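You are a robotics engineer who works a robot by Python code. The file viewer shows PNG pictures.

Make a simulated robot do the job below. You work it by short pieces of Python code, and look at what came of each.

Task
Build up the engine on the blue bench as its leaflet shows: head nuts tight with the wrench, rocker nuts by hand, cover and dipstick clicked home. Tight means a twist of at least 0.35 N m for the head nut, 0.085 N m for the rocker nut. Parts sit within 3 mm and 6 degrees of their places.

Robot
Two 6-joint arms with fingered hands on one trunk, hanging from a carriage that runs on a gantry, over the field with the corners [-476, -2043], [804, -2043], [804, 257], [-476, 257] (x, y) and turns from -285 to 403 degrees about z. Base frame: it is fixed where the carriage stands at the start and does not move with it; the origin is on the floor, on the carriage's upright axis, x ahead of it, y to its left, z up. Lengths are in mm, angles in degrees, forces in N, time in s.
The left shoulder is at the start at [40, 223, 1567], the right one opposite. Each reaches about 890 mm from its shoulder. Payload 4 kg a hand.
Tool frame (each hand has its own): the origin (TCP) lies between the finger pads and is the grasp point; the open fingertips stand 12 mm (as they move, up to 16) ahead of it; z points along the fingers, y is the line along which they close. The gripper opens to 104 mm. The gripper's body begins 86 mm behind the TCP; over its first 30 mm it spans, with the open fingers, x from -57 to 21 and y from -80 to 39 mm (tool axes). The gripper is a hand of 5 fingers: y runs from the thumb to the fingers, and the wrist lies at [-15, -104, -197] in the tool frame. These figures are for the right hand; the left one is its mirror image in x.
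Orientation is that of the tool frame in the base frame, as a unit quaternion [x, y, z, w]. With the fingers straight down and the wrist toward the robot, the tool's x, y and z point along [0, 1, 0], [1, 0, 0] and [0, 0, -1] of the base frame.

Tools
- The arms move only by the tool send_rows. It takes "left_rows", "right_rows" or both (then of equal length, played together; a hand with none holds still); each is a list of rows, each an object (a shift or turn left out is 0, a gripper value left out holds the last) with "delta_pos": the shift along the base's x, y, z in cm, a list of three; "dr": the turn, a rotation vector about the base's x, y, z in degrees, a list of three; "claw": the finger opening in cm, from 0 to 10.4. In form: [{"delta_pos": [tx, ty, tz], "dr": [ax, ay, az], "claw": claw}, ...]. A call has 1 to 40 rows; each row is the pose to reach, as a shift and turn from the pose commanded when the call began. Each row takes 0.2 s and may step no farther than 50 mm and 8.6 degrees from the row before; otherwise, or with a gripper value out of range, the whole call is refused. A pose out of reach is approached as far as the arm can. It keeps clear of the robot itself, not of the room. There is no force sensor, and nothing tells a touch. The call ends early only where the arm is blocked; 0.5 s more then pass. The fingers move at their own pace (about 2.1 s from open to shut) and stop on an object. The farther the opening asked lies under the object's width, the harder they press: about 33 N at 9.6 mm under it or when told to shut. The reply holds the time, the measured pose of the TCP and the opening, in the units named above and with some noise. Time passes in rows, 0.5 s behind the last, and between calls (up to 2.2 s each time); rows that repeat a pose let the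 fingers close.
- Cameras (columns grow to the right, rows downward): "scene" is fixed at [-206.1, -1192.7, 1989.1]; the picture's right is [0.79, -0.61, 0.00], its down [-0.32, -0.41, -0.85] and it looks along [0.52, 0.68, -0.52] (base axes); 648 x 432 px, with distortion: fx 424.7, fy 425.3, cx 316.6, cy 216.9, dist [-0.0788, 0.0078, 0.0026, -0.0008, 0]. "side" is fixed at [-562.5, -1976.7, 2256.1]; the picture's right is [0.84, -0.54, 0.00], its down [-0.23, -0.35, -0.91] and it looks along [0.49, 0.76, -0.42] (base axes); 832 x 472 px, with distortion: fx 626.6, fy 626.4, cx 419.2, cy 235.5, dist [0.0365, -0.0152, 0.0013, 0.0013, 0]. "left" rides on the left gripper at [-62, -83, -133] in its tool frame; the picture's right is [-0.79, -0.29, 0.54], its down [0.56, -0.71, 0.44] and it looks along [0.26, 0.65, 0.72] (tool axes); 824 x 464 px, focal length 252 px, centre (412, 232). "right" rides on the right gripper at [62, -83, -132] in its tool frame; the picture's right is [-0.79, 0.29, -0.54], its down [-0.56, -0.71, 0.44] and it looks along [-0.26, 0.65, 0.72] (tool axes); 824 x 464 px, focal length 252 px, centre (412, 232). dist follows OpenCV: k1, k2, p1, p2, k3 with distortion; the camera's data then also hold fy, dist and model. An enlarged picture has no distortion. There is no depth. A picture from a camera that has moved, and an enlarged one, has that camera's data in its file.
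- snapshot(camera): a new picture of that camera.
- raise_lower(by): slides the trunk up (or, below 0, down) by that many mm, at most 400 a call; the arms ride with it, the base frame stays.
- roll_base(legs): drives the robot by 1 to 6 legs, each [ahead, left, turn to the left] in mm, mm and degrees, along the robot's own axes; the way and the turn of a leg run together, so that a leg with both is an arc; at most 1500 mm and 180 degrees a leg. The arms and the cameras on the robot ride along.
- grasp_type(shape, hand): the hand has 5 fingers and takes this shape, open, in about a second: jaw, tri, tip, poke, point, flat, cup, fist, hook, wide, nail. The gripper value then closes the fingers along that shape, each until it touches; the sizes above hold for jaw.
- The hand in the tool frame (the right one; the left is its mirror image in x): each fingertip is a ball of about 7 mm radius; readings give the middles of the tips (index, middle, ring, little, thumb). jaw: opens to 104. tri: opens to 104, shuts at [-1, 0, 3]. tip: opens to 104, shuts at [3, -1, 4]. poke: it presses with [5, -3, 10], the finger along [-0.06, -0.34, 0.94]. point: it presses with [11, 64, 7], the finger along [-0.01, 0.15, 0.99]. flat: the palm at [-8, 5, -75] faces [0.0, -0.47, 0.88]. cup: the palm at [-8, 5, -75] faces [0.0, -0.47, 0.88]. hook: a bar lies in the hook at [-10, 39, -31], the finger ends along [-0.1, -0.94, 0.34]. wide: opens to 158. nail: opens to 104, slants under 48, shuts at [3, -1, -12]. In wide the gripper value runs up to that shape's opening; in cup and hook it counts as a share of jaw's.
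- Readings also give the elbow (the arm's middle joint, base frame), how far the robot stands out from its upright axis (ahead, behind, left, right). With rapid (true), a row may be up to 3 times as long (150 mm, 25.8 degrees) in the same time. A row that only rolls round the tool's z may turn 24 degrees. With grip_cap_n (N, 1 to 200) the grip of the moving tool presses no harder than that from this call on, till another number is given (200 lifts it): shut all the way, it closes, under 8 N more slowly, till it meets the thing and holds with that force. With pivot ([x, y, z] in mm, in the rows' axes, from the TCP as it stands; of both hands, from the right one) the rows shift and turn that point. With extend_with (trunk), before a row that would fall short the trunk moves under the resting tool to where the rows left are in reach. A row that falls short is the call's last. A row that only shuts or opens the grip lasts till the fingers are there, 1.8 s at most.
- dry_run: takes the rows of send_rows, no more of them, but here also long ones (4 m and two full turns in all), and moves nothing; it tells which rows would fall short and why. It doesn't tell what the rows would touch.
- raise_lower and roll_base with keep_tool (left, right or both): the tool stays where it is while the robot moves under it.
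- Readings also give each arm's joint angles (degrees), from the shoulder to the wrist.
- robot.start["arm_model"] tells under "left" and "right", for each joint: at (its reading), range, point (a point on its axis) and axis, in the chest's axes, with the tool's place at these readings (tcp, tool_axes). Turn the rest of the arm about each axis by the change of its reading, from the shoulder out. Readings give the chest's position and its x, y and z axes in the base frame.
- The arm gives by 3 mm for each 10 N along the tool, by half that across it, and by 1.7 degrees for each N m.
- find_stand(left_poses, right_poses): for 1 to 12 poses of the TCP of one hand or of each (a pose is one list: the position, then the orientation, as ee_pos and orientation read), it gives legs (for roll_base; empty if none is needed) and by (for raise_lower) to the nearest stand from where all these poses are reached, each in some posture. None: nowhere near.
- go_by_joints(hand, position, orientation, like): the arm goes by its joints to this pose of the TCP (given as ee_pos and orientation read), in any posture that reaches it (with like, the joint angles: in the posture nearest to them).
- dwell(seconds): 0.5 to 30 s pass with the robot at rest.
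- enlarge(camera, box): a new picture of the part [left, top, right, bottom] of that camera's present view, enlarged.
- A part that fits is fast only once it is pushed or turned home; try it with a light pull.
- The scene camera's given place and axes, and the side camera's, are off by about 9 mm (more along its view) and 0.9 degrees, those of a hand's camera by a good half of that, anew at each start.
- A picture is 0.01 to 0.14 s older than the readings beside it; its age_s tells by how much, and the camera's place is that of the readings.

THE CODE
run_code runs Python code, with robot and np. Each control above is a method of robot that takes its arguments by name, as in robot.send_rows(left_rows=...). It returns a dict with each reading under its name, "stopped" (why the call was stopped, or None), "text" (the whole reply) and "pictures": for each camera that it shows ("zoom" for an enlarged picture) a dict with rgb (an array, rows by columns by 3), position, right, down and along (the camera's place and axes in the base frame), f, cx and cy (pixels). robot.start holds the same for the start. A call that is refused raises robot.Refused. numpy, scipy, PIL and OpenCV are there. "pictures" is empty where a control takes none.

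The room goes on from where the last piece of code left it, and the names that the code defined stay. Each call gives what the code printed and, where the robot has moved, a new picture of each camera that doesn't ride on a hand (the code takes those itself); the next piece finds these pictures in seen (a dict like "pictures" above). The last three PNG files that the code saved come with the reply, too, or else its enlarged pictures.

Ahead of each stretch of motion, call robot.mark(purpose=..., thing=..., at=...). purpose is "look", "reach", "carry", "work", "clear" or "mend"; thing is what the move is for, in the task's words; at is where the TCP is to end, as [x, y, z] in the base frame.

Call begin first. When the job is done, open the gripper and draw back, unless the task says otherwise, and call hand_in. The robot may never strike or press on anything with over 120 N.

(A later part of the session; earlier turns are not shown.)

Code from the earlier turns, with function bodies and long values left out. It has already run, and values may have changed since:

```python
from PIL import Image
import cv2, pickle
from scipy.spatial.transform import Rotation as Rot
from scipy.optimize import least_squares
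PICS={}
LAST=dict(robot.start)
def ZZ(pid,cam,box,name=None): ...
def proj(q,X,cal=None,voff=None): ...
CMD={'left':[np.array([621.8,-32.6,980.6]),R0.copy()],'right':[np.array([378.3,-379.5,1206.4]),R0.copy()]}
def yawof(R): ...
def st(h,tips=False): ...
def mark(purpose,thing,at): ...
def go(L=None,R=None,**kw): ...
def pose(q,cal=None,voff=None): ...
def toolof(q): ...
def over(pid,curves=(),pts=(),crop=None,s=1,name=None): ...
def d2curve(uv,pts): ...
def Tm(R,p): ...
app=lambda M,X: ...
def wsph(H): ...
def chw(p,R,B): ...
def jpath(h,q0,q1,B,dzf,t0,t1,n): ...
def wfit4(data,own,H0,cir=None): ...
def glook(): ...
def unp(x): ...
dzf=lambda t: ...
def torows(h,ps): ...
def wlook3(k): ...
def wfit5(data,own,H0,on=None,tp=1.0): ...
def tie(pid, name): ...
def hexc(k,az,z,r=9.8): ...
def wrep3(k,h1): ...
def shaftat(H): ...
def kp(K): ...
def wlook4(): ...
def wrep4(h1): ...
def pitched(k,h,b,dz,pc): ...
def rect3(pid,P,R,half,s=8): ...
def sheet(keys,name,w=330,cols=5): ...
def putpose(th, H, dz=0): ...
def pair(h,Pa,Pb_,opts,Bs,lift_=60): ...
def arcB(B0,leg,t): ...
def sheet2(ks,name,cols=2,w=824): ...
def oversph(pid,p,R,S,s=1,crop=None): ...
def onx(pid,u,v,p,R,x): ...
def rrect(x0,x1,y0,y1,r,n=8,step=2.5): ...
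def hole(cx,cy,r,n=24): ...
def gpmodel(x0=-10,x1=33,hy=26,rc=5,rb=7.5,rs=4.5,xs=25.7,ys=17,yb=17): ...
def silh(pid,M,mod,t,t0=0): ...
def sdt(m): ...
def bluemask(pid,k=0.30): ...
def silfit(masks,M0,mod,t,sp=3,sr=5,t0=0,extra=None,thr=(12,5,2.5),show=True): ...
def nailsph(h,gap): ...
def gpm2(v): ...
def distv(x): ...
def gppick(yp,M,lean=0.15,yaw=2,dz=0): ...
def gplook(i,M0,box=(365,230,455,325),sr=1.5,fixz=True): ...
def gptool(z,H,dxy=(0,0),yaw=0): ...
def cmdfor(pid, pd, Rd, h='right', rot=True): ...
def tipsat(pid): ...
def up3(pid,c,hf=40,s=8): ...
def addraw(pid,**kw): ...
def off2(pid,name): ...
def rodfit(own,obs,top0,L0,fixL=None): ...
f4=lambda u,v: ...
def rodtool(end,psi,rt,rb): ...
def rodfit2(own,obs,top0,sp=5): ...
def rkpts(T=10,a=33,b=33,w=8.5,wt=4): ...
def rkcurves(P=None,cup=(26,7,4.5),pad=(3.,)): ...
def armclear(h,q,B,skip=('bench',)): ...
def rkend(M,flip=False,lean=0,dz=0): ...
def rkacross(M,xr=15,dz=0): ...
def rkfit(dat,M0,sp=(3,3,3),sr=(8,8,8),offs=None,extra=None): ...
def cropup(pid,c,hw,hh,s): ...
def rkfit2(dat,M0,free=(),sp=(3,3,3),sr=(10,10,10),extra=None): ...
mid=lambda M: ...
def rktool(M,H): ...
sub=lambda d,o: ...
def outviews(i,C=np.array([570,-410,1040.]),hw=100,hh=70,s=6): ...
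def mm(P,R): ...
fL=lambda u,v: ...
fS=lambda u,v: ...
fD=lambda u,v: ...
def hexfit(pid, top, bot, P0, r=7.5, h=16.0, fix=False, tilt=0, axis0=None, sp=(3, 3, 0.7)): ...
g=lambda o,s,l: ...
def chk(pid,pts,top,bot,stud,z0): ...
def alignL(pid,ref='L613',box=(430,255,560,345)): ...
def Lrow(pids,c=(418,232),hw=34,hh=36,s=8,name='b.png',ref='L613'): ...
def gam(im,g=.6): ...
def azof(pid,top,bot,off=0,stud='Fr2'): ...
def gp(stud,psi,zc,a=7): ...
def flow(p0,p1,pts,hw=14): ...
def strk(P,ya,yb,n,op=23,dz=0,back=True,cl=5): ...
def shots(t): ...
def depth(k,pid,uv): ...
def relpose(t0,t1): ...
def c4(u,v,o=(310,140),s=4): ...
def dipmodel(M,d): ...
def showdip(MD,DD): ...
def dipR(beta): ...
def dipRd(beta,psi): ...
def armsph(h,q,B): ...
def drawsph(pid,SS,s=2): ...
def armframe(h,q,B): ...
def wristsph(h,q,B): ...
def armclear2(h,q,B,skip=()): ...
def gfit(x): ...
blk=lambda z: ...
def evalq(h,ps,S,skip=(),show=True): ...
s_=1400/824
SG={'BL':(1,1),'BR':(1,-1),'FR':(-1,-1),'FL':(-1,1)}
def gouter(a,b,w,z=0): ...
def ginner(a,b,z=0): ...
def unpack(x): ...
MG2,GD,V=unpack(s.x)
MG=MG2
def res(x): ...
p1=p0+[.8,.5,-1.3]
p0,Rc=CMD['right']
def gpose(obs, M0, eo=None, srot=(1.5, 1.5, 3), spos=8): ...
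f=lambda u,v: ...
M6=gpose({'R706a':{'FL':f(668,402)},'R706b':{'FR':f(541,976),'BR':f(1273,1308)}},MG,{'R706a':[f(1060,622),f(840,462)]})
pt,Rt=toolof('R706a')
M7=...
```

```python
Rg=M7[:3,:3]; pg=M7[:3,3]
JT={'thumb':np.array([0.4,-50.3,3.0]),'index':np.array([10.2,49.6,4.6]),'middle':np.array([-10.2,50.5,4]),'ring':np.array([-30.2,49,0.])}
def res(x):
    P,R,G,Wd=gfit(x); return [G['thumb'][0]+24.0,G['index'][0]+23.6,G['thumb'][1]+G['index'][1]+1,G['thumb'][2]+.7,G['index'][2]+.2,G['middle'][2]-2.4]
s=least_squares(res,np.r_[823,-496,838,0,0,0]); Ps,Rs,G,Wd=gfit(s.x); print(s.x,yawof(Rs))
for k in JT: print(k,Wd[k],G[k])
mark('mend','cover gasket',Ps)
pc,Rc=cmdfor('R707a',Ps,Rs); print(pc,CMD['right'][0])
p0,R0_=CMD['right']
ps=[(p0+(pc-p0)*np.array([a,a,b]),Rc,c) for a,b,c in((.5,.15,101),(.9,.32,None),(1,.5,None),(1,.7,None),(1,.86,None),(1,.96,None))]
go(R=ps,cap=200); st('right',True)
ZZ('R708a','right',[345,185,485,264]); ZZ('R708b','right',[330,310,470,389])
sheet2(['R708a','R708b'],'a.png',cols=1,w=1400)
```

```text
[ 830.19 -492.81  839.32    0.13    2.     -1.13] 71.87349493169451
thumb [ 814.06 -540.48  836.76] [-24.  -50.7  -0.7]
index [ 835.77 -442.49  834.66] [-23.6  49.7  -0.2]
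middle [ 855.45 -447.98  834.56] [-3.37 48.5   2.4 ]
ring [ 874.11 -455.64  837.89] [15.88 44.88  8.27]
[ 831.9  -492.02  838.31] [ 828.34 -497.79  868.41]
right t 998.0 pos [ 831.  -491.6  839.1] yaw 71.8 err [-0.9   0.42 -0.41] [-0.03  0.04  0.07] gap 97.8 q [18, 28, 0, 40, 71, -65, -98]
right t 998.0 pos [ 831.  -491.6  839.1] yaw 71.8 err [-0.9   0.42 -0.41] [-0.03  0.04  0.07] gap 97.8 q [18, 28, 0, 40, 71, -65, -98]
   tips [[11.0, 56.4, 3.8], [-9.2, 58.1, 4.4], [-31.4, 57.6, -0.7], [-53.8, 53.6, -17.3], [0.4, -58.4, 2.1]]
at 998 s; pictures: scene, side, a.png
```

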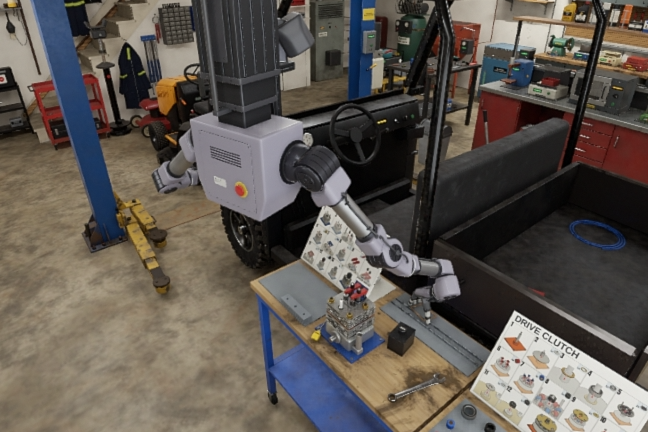

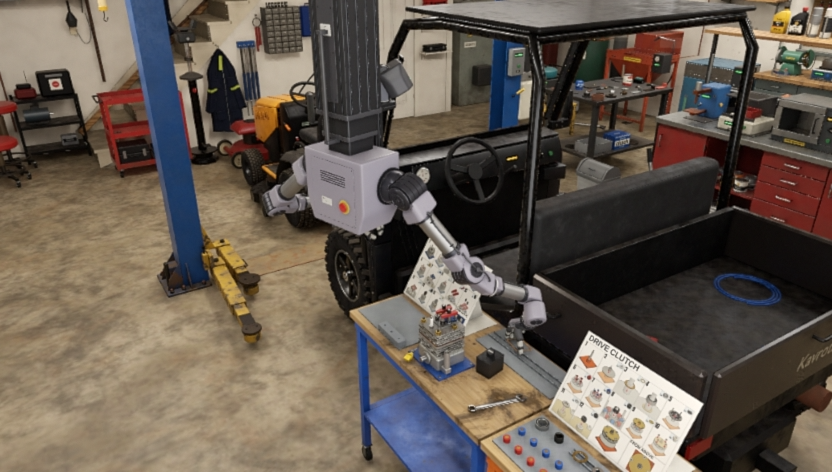

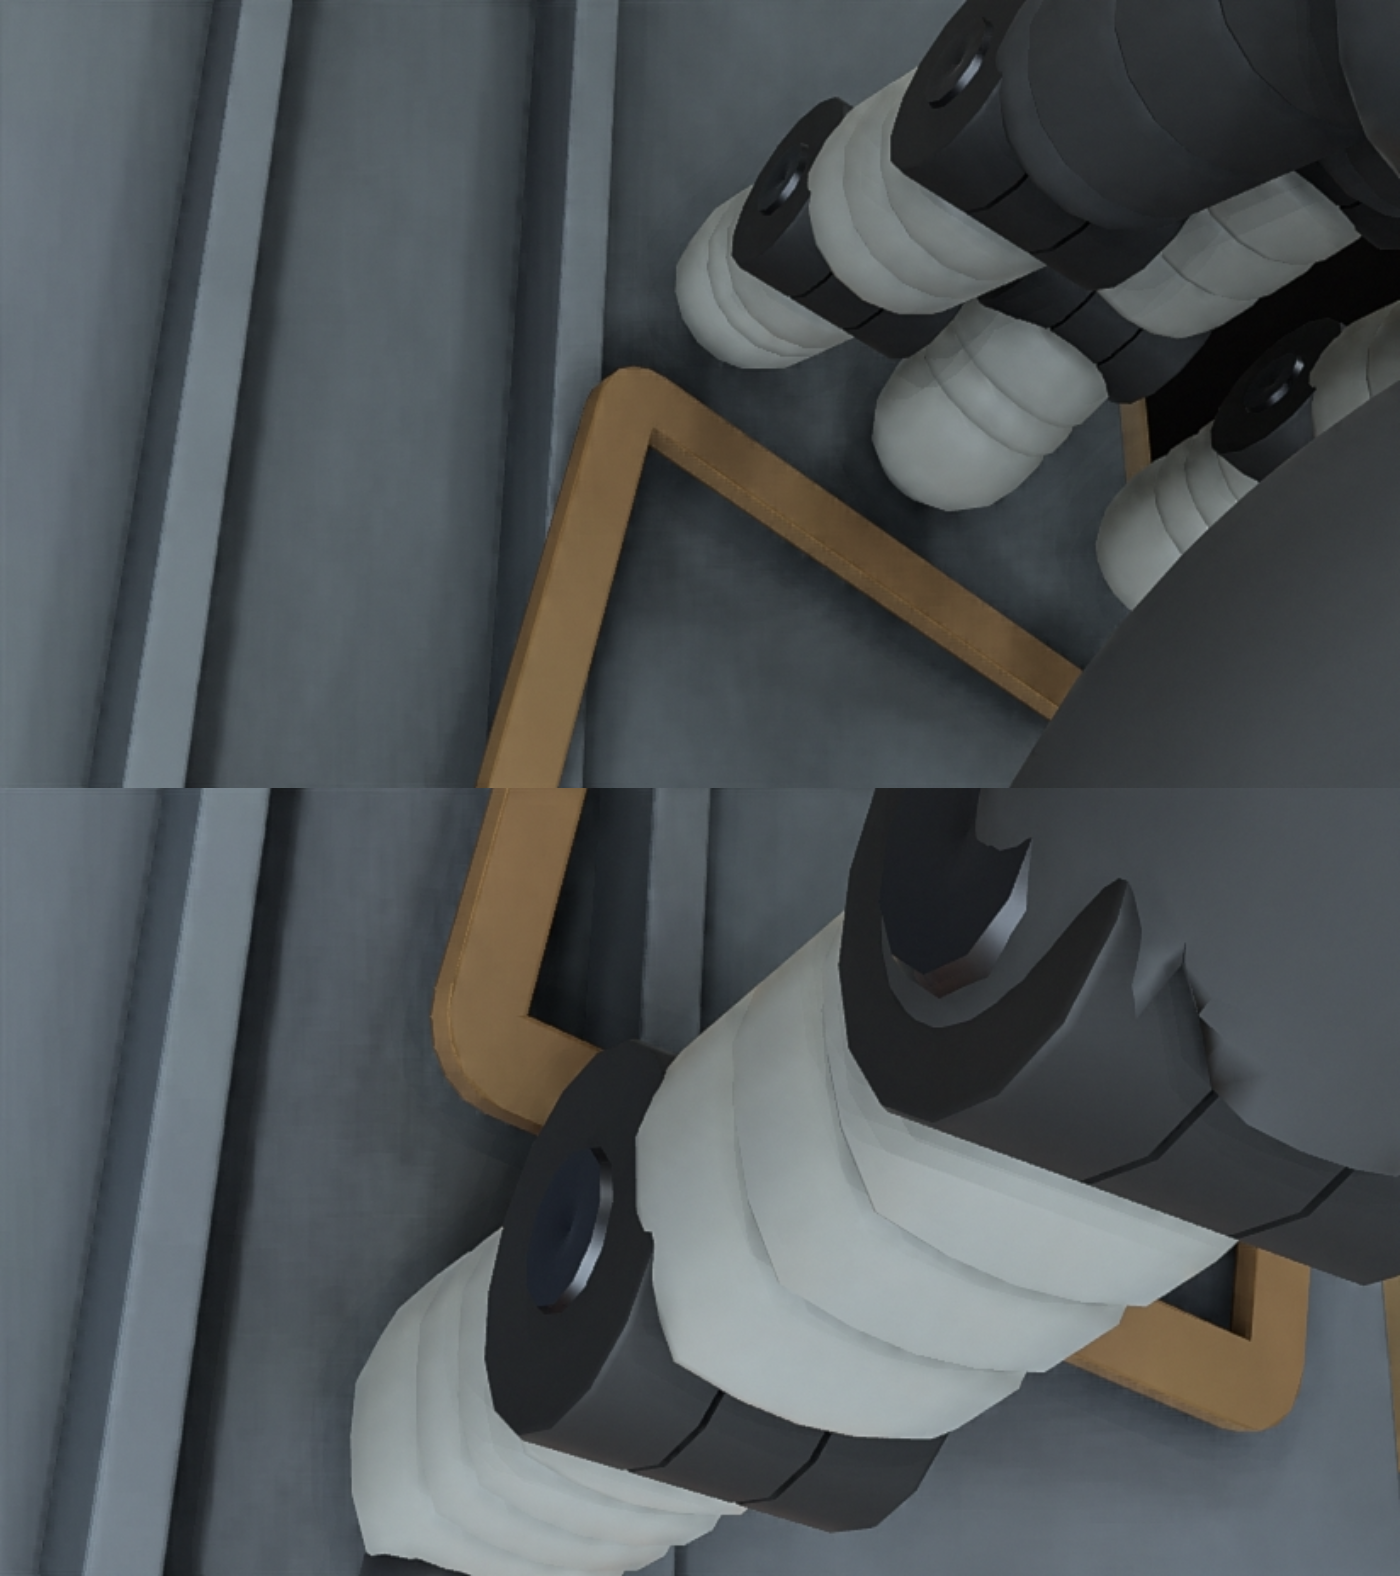

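```python
def tipsrel(pid,M):
    pt,Rt=toolof(pid); print('tool',pt)
    for t in LAST['right_fingertips']: X=pt+Rt@np.array(t); print(X,M[:3,:3].T@(X-M[:3,3]))
M8=gpose({'R708a':{'FL':f(653,428)},'R708b':{'FR':f(527,1016),'BR':f(1251,1341)}},M7,srot=(.5,.5,1))
tipsrel('R708a',M8)
```

```text
d [ 0.4   1.45  0.97 -0.15 -0.15 -0.09] res [ 0.  -0.1  0.1  0.  -0.1  0. ]
tool [ 830.72 -490.94  840.79]
[ 837.74 -433.92  836.8 ] [-23.86  56.9    1.32]
[ 857.43 -438.62  835.46] [-3.63 56.56  2.63]
[ 878.54 -446.03  839.76] [17.83 53.7   9.73]
[ 899.17 -456.85  855.59] [38.06 47.11 28.18]
[ 812.03 -546.29  839.32] [-24.9  -58.39   0.55]
at 998 s; pictures: none, as the robot has not moved
```

```python
p0,Rc=CMD['right']; p1=p0+[0,-.5,-.5]
go(R=[(p1,Rc,None),(p1,Rc,73),(p1,Rc,None),(p1,Rc,None)],cap=7); st('right',True)
ZZ('R709a','right',[345,185,485,264]); ZZ('R709b','right',[330,310,470,389])
sheet2(['R709a','R709b'],'a.png',cols=1,w=1400)
```

```text
right t 999.6 pos [ 831.6 -493.1  840.4] yaw 71.7 err [-0.3  -0.58  1.39] [-0.14  0.06 -0.05] gap 87.1 q [18, 28, 0, 39, 71, -65, -98]
right t 999.6 pos [ 831.6 -493.1  840.4] yaw 71.7 err [-0.3  -0.58  1.39] [-0.14  0.06 -0.05] gap 87.1 q [18, 28, 0, 39, 71, -65, -98]
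   tips [[10.0, 51.7, 4.0], [-10.3, 52.2, 4.0], [-29.7, 47.2, -0.2], [-52.1, 43.5, -13.5], [0.3, -48.3, 4.4]]
at 1000 s; pictures: scene, side, a.png
```

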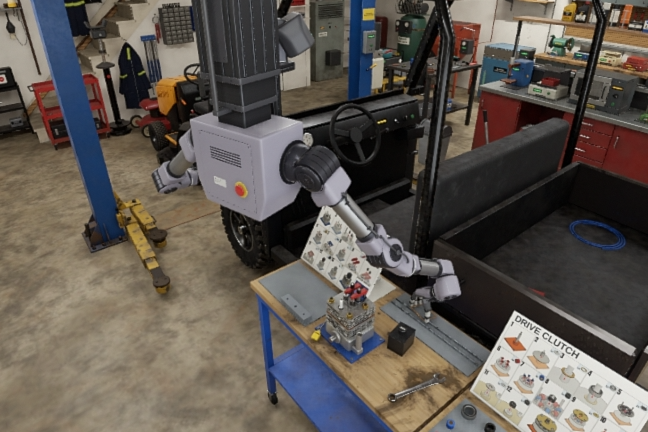

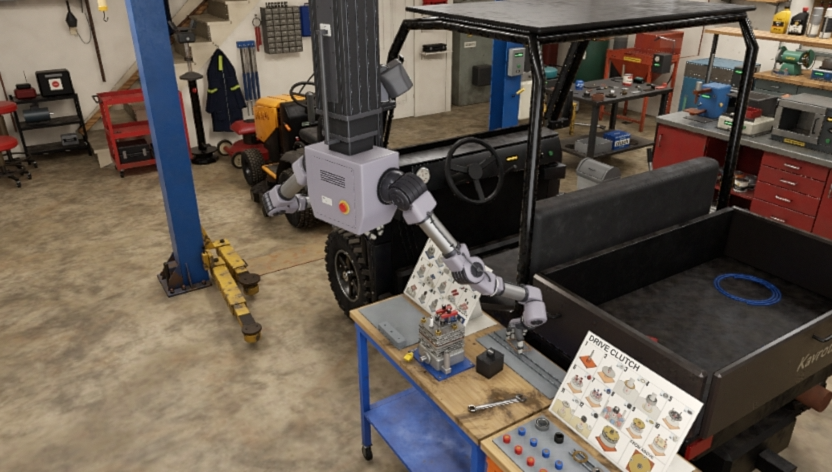

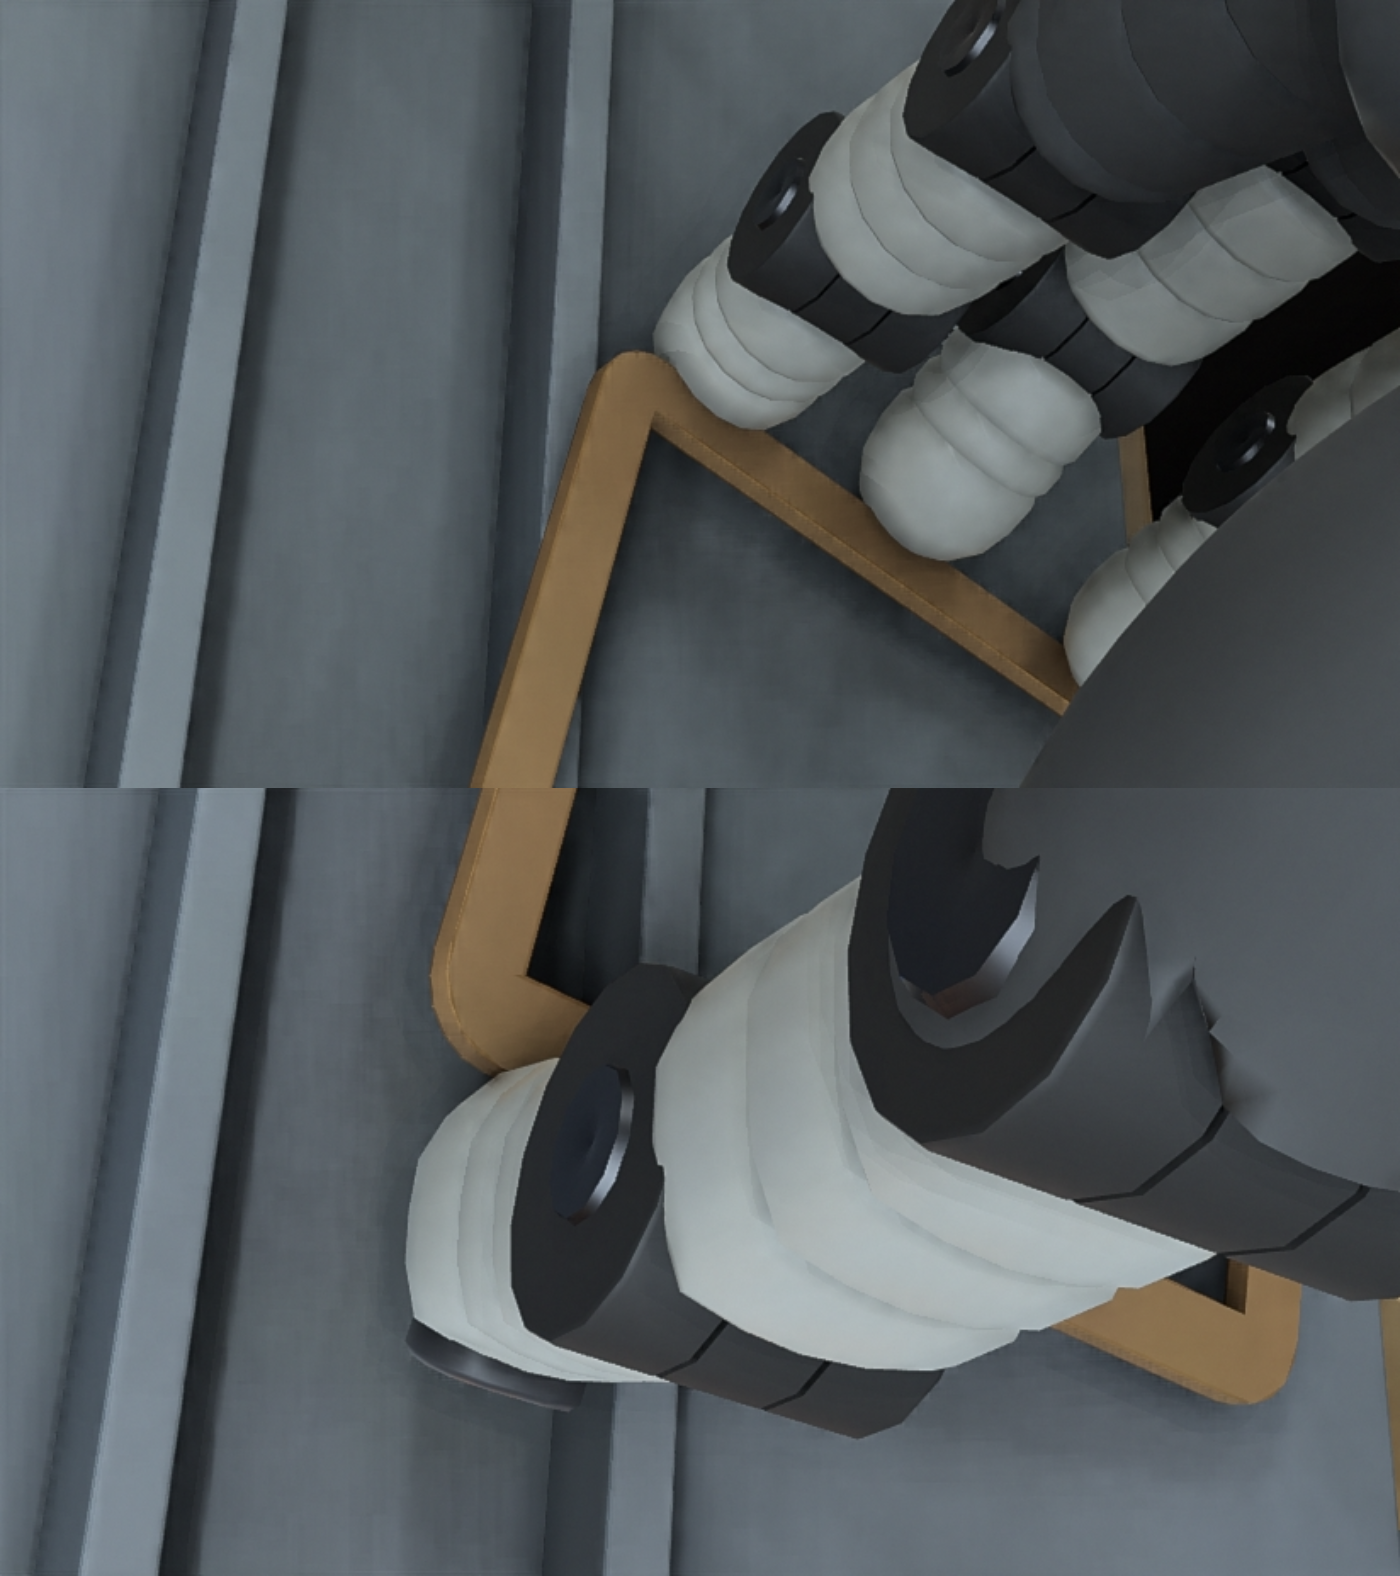

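```python
M9=gpose({'R709a':{'FL':f(656,410)},'R709b':{'FR':f(527,975),'BR':f(1245,1313)}},M8,{'R709a':[f(800,457),f(1050,632)]},srot=(1.5,1.5,2))
tipsrel('R709a',M9); print(M9)
print(LAST['text'])
```

```text
d [ 1.05 -1.63 -0.29 -0.29  0.01 -0.54] res [ 0.1  0.1 -0.3  0.2  0.2 -0.3 -0.9  1. ]
tool [ 831.71 -494.35  840.7 ]
[ 838.24 -442.12  836.5 ] [-23.48  50.14   1.45]
[ 857.67 -448.    835.77] [-3.31 48.76  3.32]
[ 874.67 -458.82  839.33] [15.08 41.88  9.1 ]
[ 895.27 -469.36  851.87] [35.71 35.79 24.25]
[ 816.15 -540.13  836.83] [-22.82 -50.28  -1.41]
[[   0.97    0.22    0.13  849.57]
 [  -0.22    0.97    0.   -496.26]
 [  -0.13   -0.03    0.99  833.63]
 [   0.      0.      0.      1.  ]]
t: 999.6
left_ee_pos: [623.1, 215.9, 1079.5]
left_orientation: [0.868, 0.352, 0.111, 0.332]
left_finger_gap: 22.3
left_shape: tri
left_fingertips: [[-7.3, 18.2, 4.1], [10.3, 19.0, 4.1], [25.8, -7.6, -56.5], [42.1, -8.6, -61.7], [0.3, -19.8, 3.3]]
left_joint angles: [-14.7, 49.7, 0.0, 97.9, 130.3, -55.5, -90.9]
left_elbow: [212.5, 305.3, 1292.4]
right_ee_pos: [831.6, -493.1, 840.4]
right_orientation: [0.159, 0.987, -0.002, -0.018]
right_finger_gap: 87.1
right_shape: jaw
right_fingertips: [[10.0, 51.7, 4.0], [-10.3, 52.2, 4.0], [-29.7, 47.2, -0.2], [-52.1, 43.5, -13.5], [0.3, -48.3, 4.4]]
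right_joint angles: [18.1, 28.2, 0.0, 39.4, 70.9, -64.9, -98.2]
right_elbow: [584.1, -498.0, 1233.7]
right joints allow a turn about the tool's z of: [190.0, 0.0]
trunk travel left (down, up): [-688.0, 112.0]
robot x, y, heading: [324.2, -168.2, 15.3]
stands out: [478.0, 94.0, 559.0, 602.0]
chest position: [326.2, -169.0, 1515.1]
chest axes: [[0.9646, 0.2639, -0.0001], [-0.2639, 0.9646, -0.0001], [0.0001, 0.0001, 1.0]]
at 1000 s; pictures: none, as the robot has not moved
```

```python
mark('carry','cover gasket',[567.4,-379,991])
p0,Rc=CMD['right']
go(R=[(p0+[0,0,z],Rc,None) for z in(2,5,9,14,20)]); st('right',True)
ZZ('R710a','right',[345,185,485,264]); ZZ('R710b','right',[330,310,470,389])
sheet2(['R710a','R710b'],'a.png',cols=1,w=1400)
```

```text
right t 1001.1 pos [ 830.3 -491.8  857.8] yaw 71.8 err [-1.6   0.72 -1.21] [-0.14  0.06  0.07] gap 73.2 q [13, 30, 0, 51, 71, -66, -91]
right t 1001.1 pos [ 830.3 -491.8  857.8] yaw 71.8 err [-1.6   0.72 -1.21] [-0.14  0.06  0.07] gap 73.2 q [13, 30, 0, 51, 71, -66, -91]
   tips [[9.7, 44.2, 3.9], [-10.3, 44.2, 4.3], [-29.7, 43.0, -0.1], [-52.1, 43.5, -13.5], [-0.3, -42.3, 3.2]]
at 1001 s; pictures: scene, side, a.png
```

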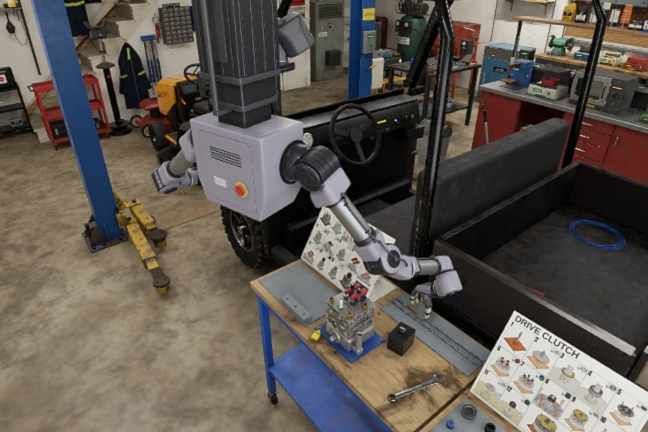

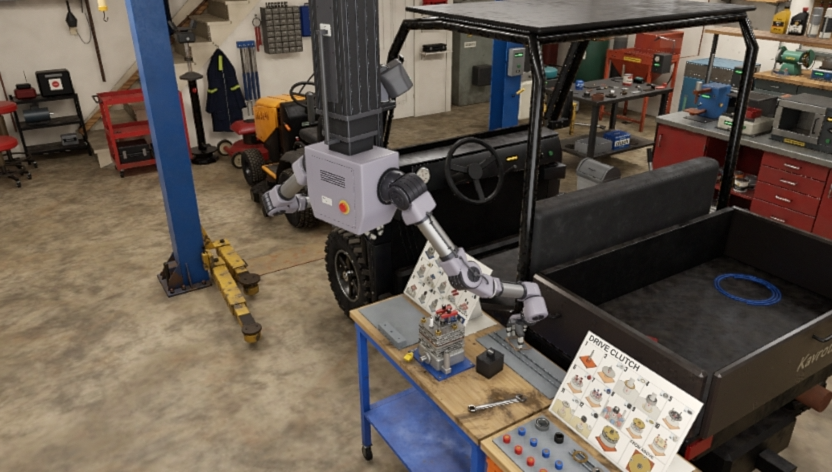

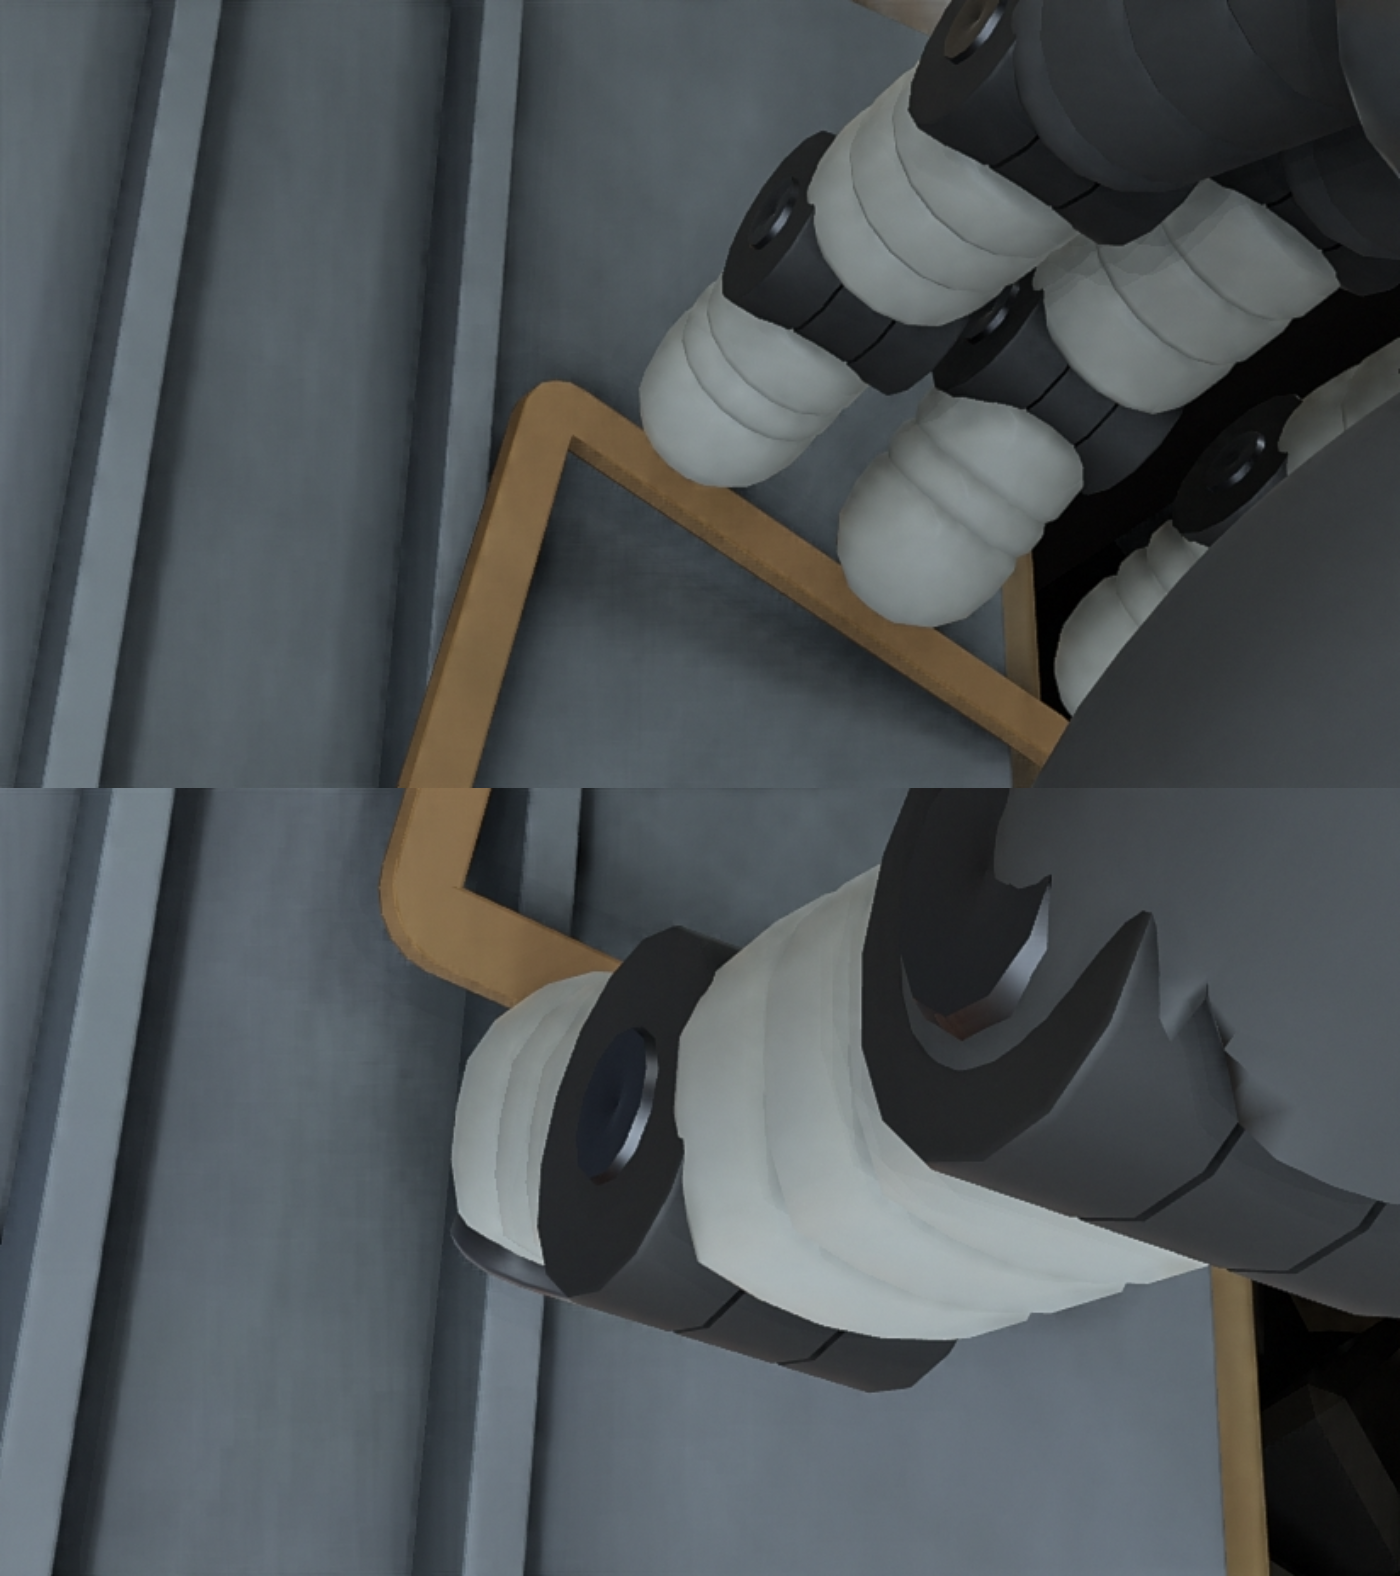

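```python
M10=gpose({'R710a':{'FL':f(572,435)},'R710b':{'FR':f(464,888)}},M9,{'R710a':[f(620,411),f(800,533),f(1060,712)]},srot=(.5,.5,3),spos=10)
print(M10)
for c,(i,j) in SG.items(): print(c,app(M10,np.array([i*GD[0],j*GD[1],0])))
print([k for k in PICS if k[0]=='R' and k[1:4].isdigit() and 516<=int(k[1:4])<=530])
print([k for k in PICS if k[1:3].isdigit() and int(''.join(ch for ch in k[1:4] if ch.isdigit()))<200][:400])
```

```text
d [ 2.53 10.29  0.16  0.09 -0.17  0.87] res [ 0.5 -0.9  0.   0.1  0.8  0.9 -0.3]
[[   0.97    0.21    0.13  852.09]
 [  -0.21    0.98    0.   -485.97]
 [  -0.13   -0.03    0.99  833.8 ]
 [   0.      0.      0.      1.  ]]
BL [ 888.32 -453.99  828.93]
BR [ 872.13 -530.14  831.27]
FR [ 815.87 -517.95  838.66]
FL [ 832.05 -441.8   836.32]
['R516j', 'R516r', 'R516t', 'R516c', 'R517', 'R518', 'R518f', 'R518z', 'R519', 'R520', 'R521', 'R522', 'R523', 'R523f', 'R523e', 'R524', 'R525', 'R526', 'R527', 'R528', 'R529', 'R530', 'R530z']
['S1', 'S2', 'S3', 'C1', 'C2', 'C3', 'C4', 'R1', 'R2', 'L0', 'S4', 'L1', 'L2', 'S5', 'C5', 'R0', 'R3', 'R4', 'L3', 'L4', 'L5', 'R5', 'L10', 'L11', 'L12', 'L13', 'L14', 'L15', 'L16', 'L17', 'L18', 'R6', 'L19', 'L20', 'R7', 'L21', 'S6', 'R8', 'L22', 'C7', 'R9', 'L23', 'R10', 'L24', 'R11', 'C8', 'S7', 'R12', 'L25', 'C9', 'R13', 'L26', 'L27', 'L28', 'L29', 'R14', 'L30', 'C10', 'R15', 'L31', 'R16', 'L32', 'R17', 'R18', 'L33', 'R19', 'C11', 'S8', 'L34', 'L35', 'L36', 'R20', 'L37', 'C12', 'R21', 'L38', 'R22', 'L39', 'R23', 'L40', 'L41', 'L42', 'L43N1', 'L43N2', 'L43N3', 'L43N4', 'L43K1', 'L43B1', 'L43B2', 'L44', 'R24', 'L45', 'C13', 'R25', 'L46', 'R26', 'L47', 'R27', 'R28', 'L48', 'R29', 'L49', 'L50', 'R30', 'R31', 'R32', 'R33', 'C14', 'S9', 'L51', 'R34', 'R35', 'R36', 'L52', 'L53', 'L54', 'R37', 'L55', 'R38', 'L56', 'R39',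 'R40', 'L57', 'R41', 'L58', 'R42', 'L59', 'R43', 'L60', 'L61', 'R44', 'L62', 'R45', 'R46', 'R47', 'L63', 'R48', 'L64', 'R49', 'R50', 'L65', 'R51', 'L66', 'S0', 'D0']
at 1001 s; pictures: none, as the robot has not moved
```

```python
sheet2(['R519','R520','R521','R522','R523','R524'],'a.png')
ks=['R26','R28','R30','R32','R34','R36','R38','R40','R42','R44','R46','R48']
ims=[]
for k in ks:
    im=cv2.resize(PICS[k]['rgb'],(549,309)).copy(); cv2.putText(im,k,(5,25),0,.8,(255,255,0),2); ims.append(im)
Image.fromarray(np.vstack([np.hstack(ims[i:i+3]) for i in range(0,12,3)])).save('b.png')
print(PICS['R521'].keys())
```

```text
dict_keys(['position', 'right', 'down', 'along', 'f', 'cx', 'cy', 'age_s', 'rgb', 'cam', 'tp', 'tq', 'R0', 'vk'])
at 1001 s; pictures: a.png, b.png
```

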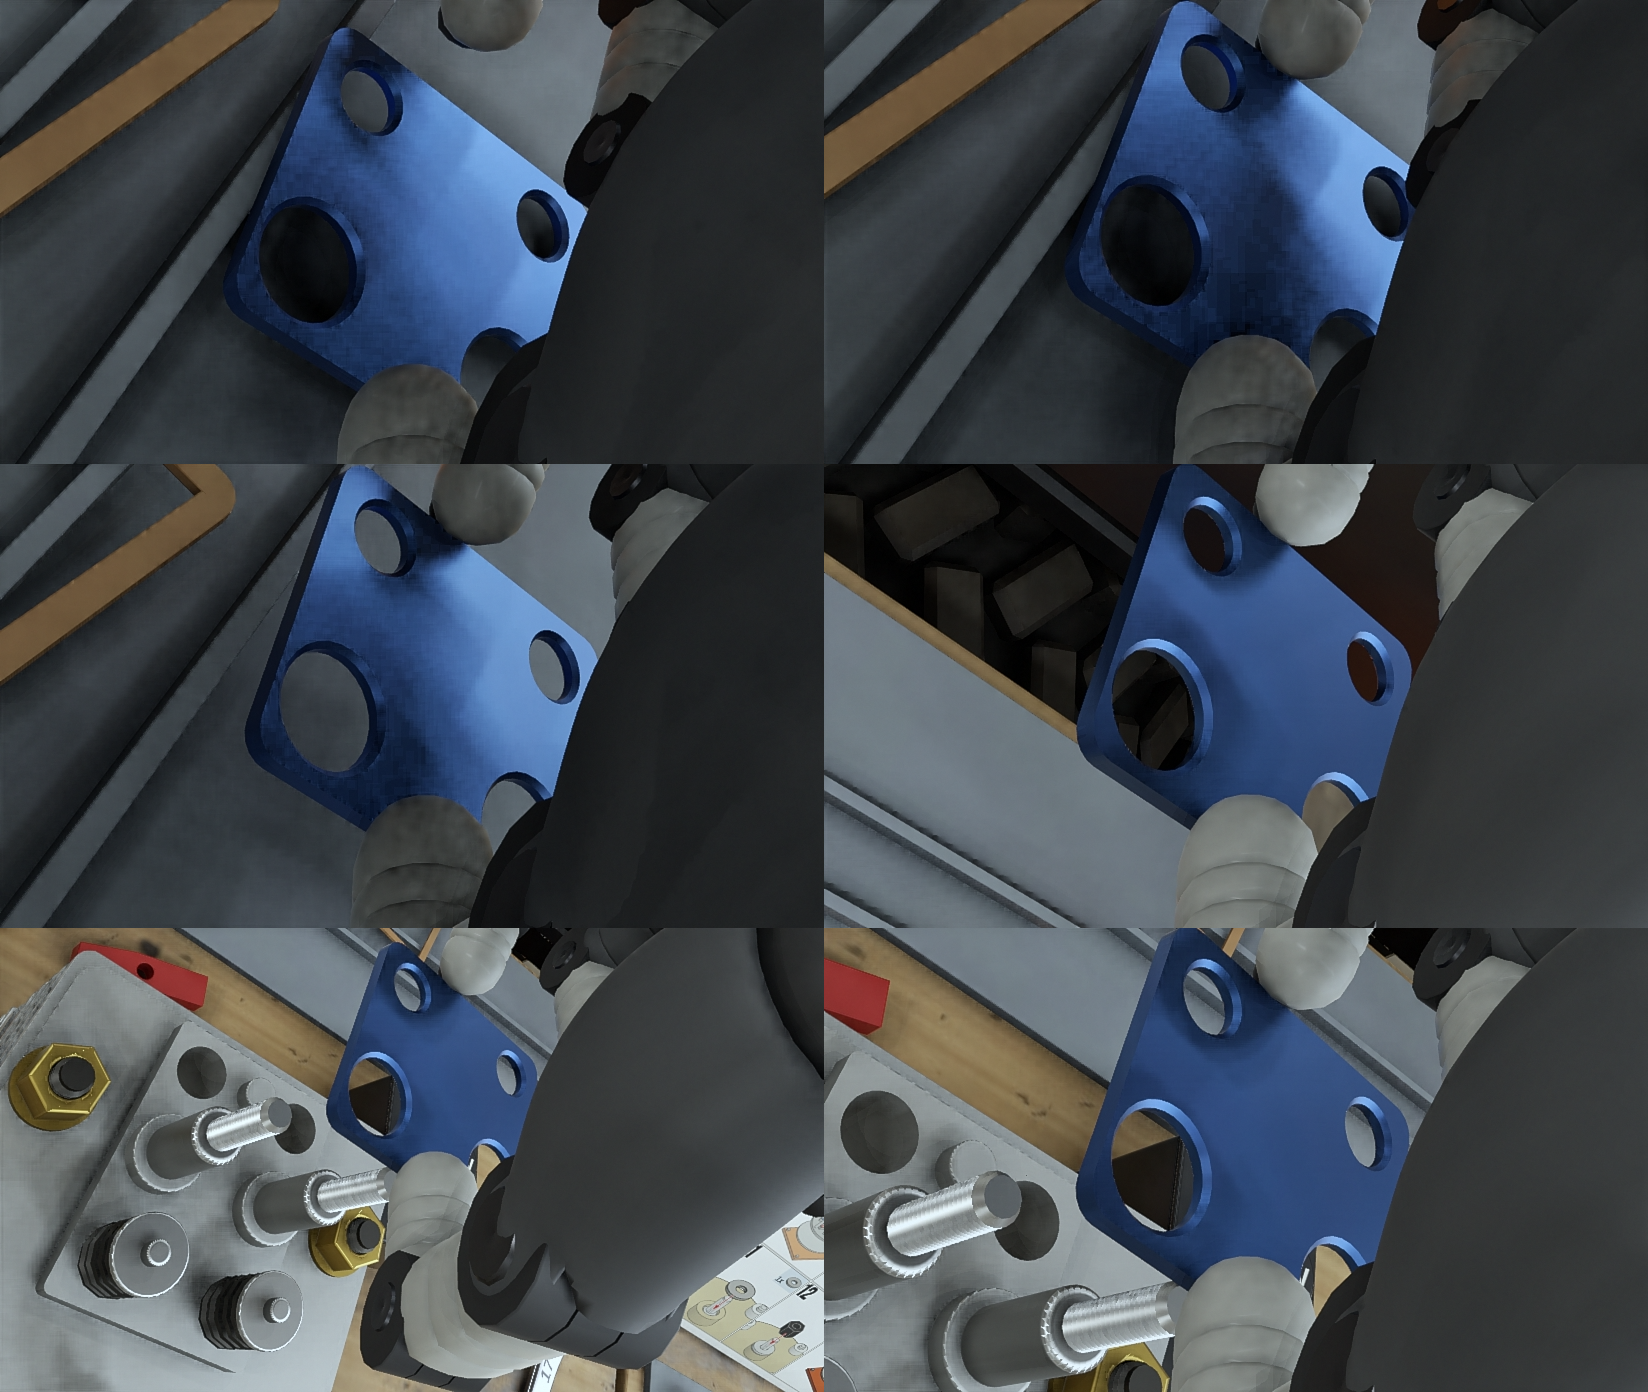

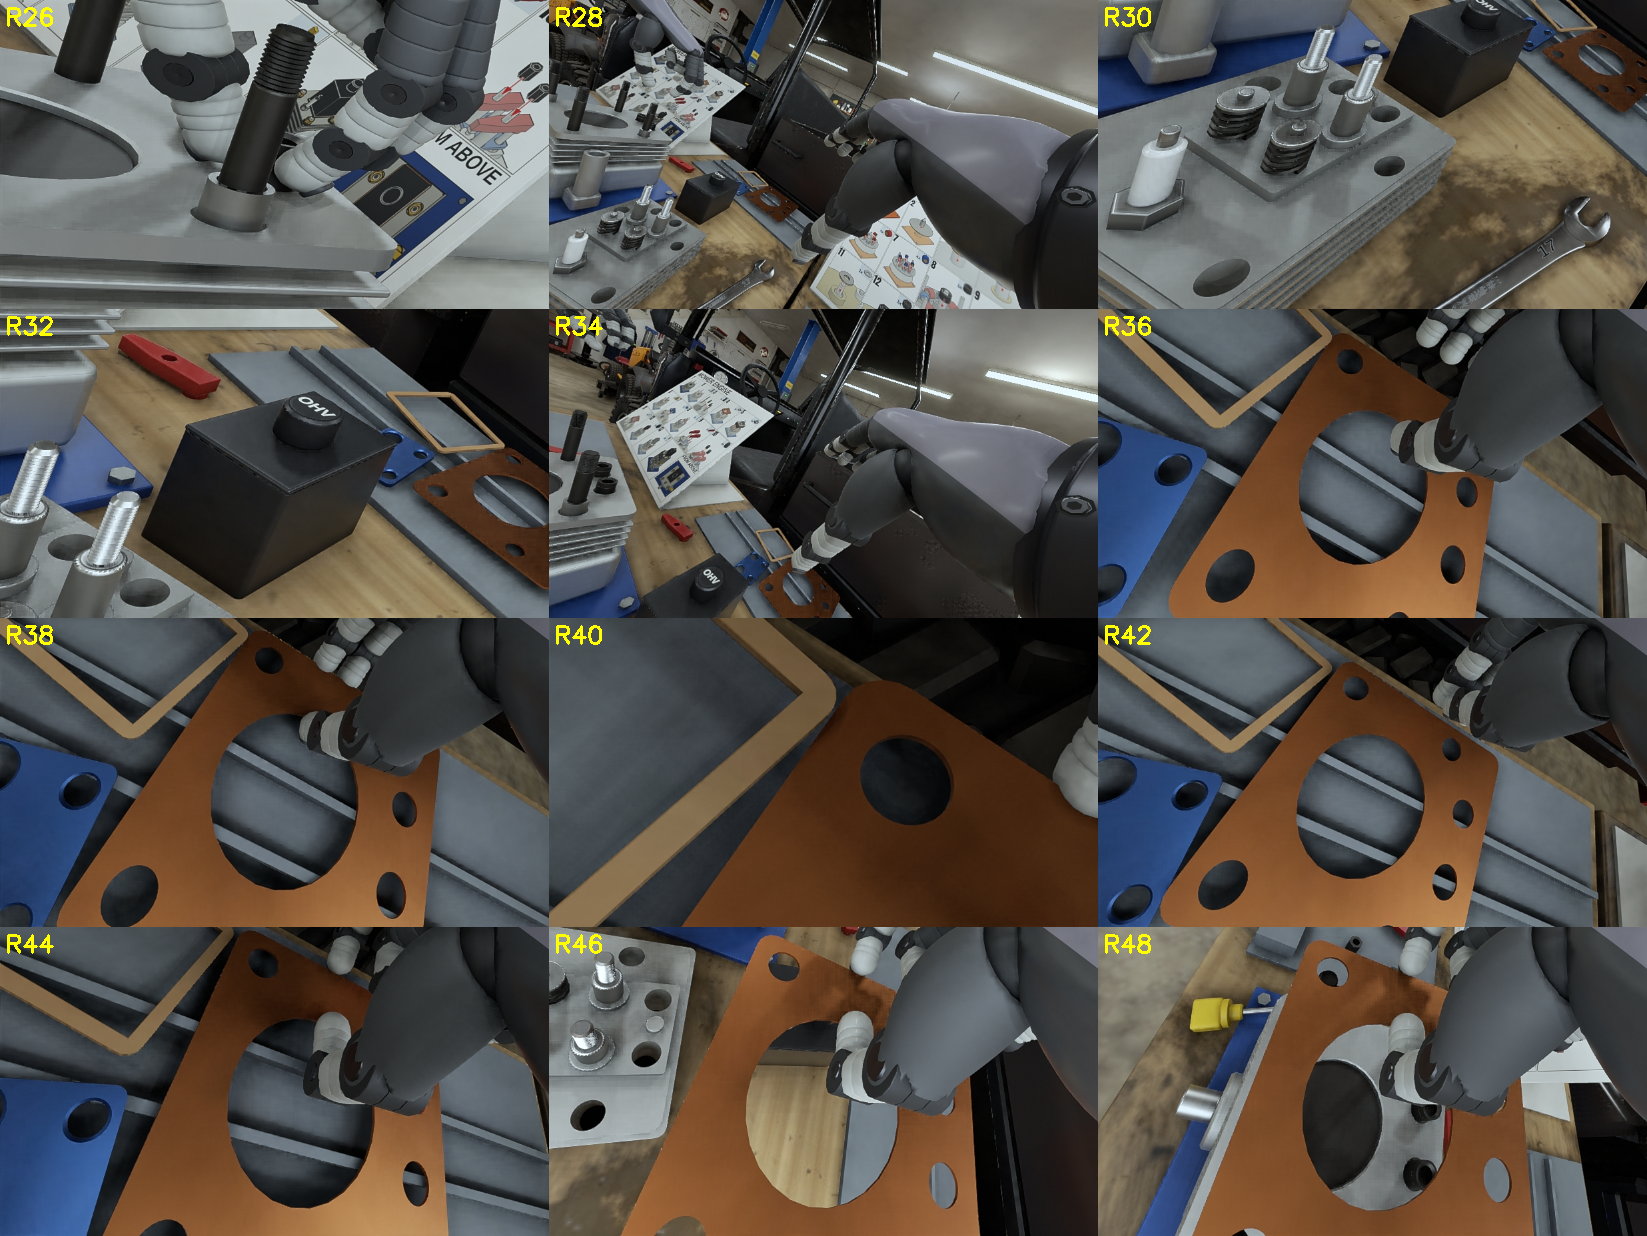

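```python
def yl(x,z,y0=-600,y1=-400): return np.linspace([x,y0,z],[x,y1,z],300)
ls=[(yl(821.1,833.6),(0,255,0)),(yl(824.9,833.6),(0,255,0)),(yl(880,826),(255,0,255)),(yl(886.5,820.4),(0,255,255))]
Image.fromarray(np.vstack([np.hstack([np.array(over(p,ls)) for p in pp]) for pp in (('R703g','R704'),('R515g','R669'),('L301','R700g'))])).save('a.png')
for p in('R703g','R704','R515g','R669','L301','R700g','R702g','R518f','R522'): print(p,pose(PICS[p])[0].round(0))
```

```text
R703g [ 726. -426. 1243.]
R704 [ 749. -557.  999.]
R515g [ 714. -463. 1266.]
R669 [ 541. -316. 1173.]
L301 [ 503. -435. 1132.]
R700g [ 541. -316. 1173.]
R702g [ 512. -337. 1240.]
R518f [ 816. -424.  976.]
R522 [ 692. -466. 1191.]
at 1001 s; pictures: a.png
```

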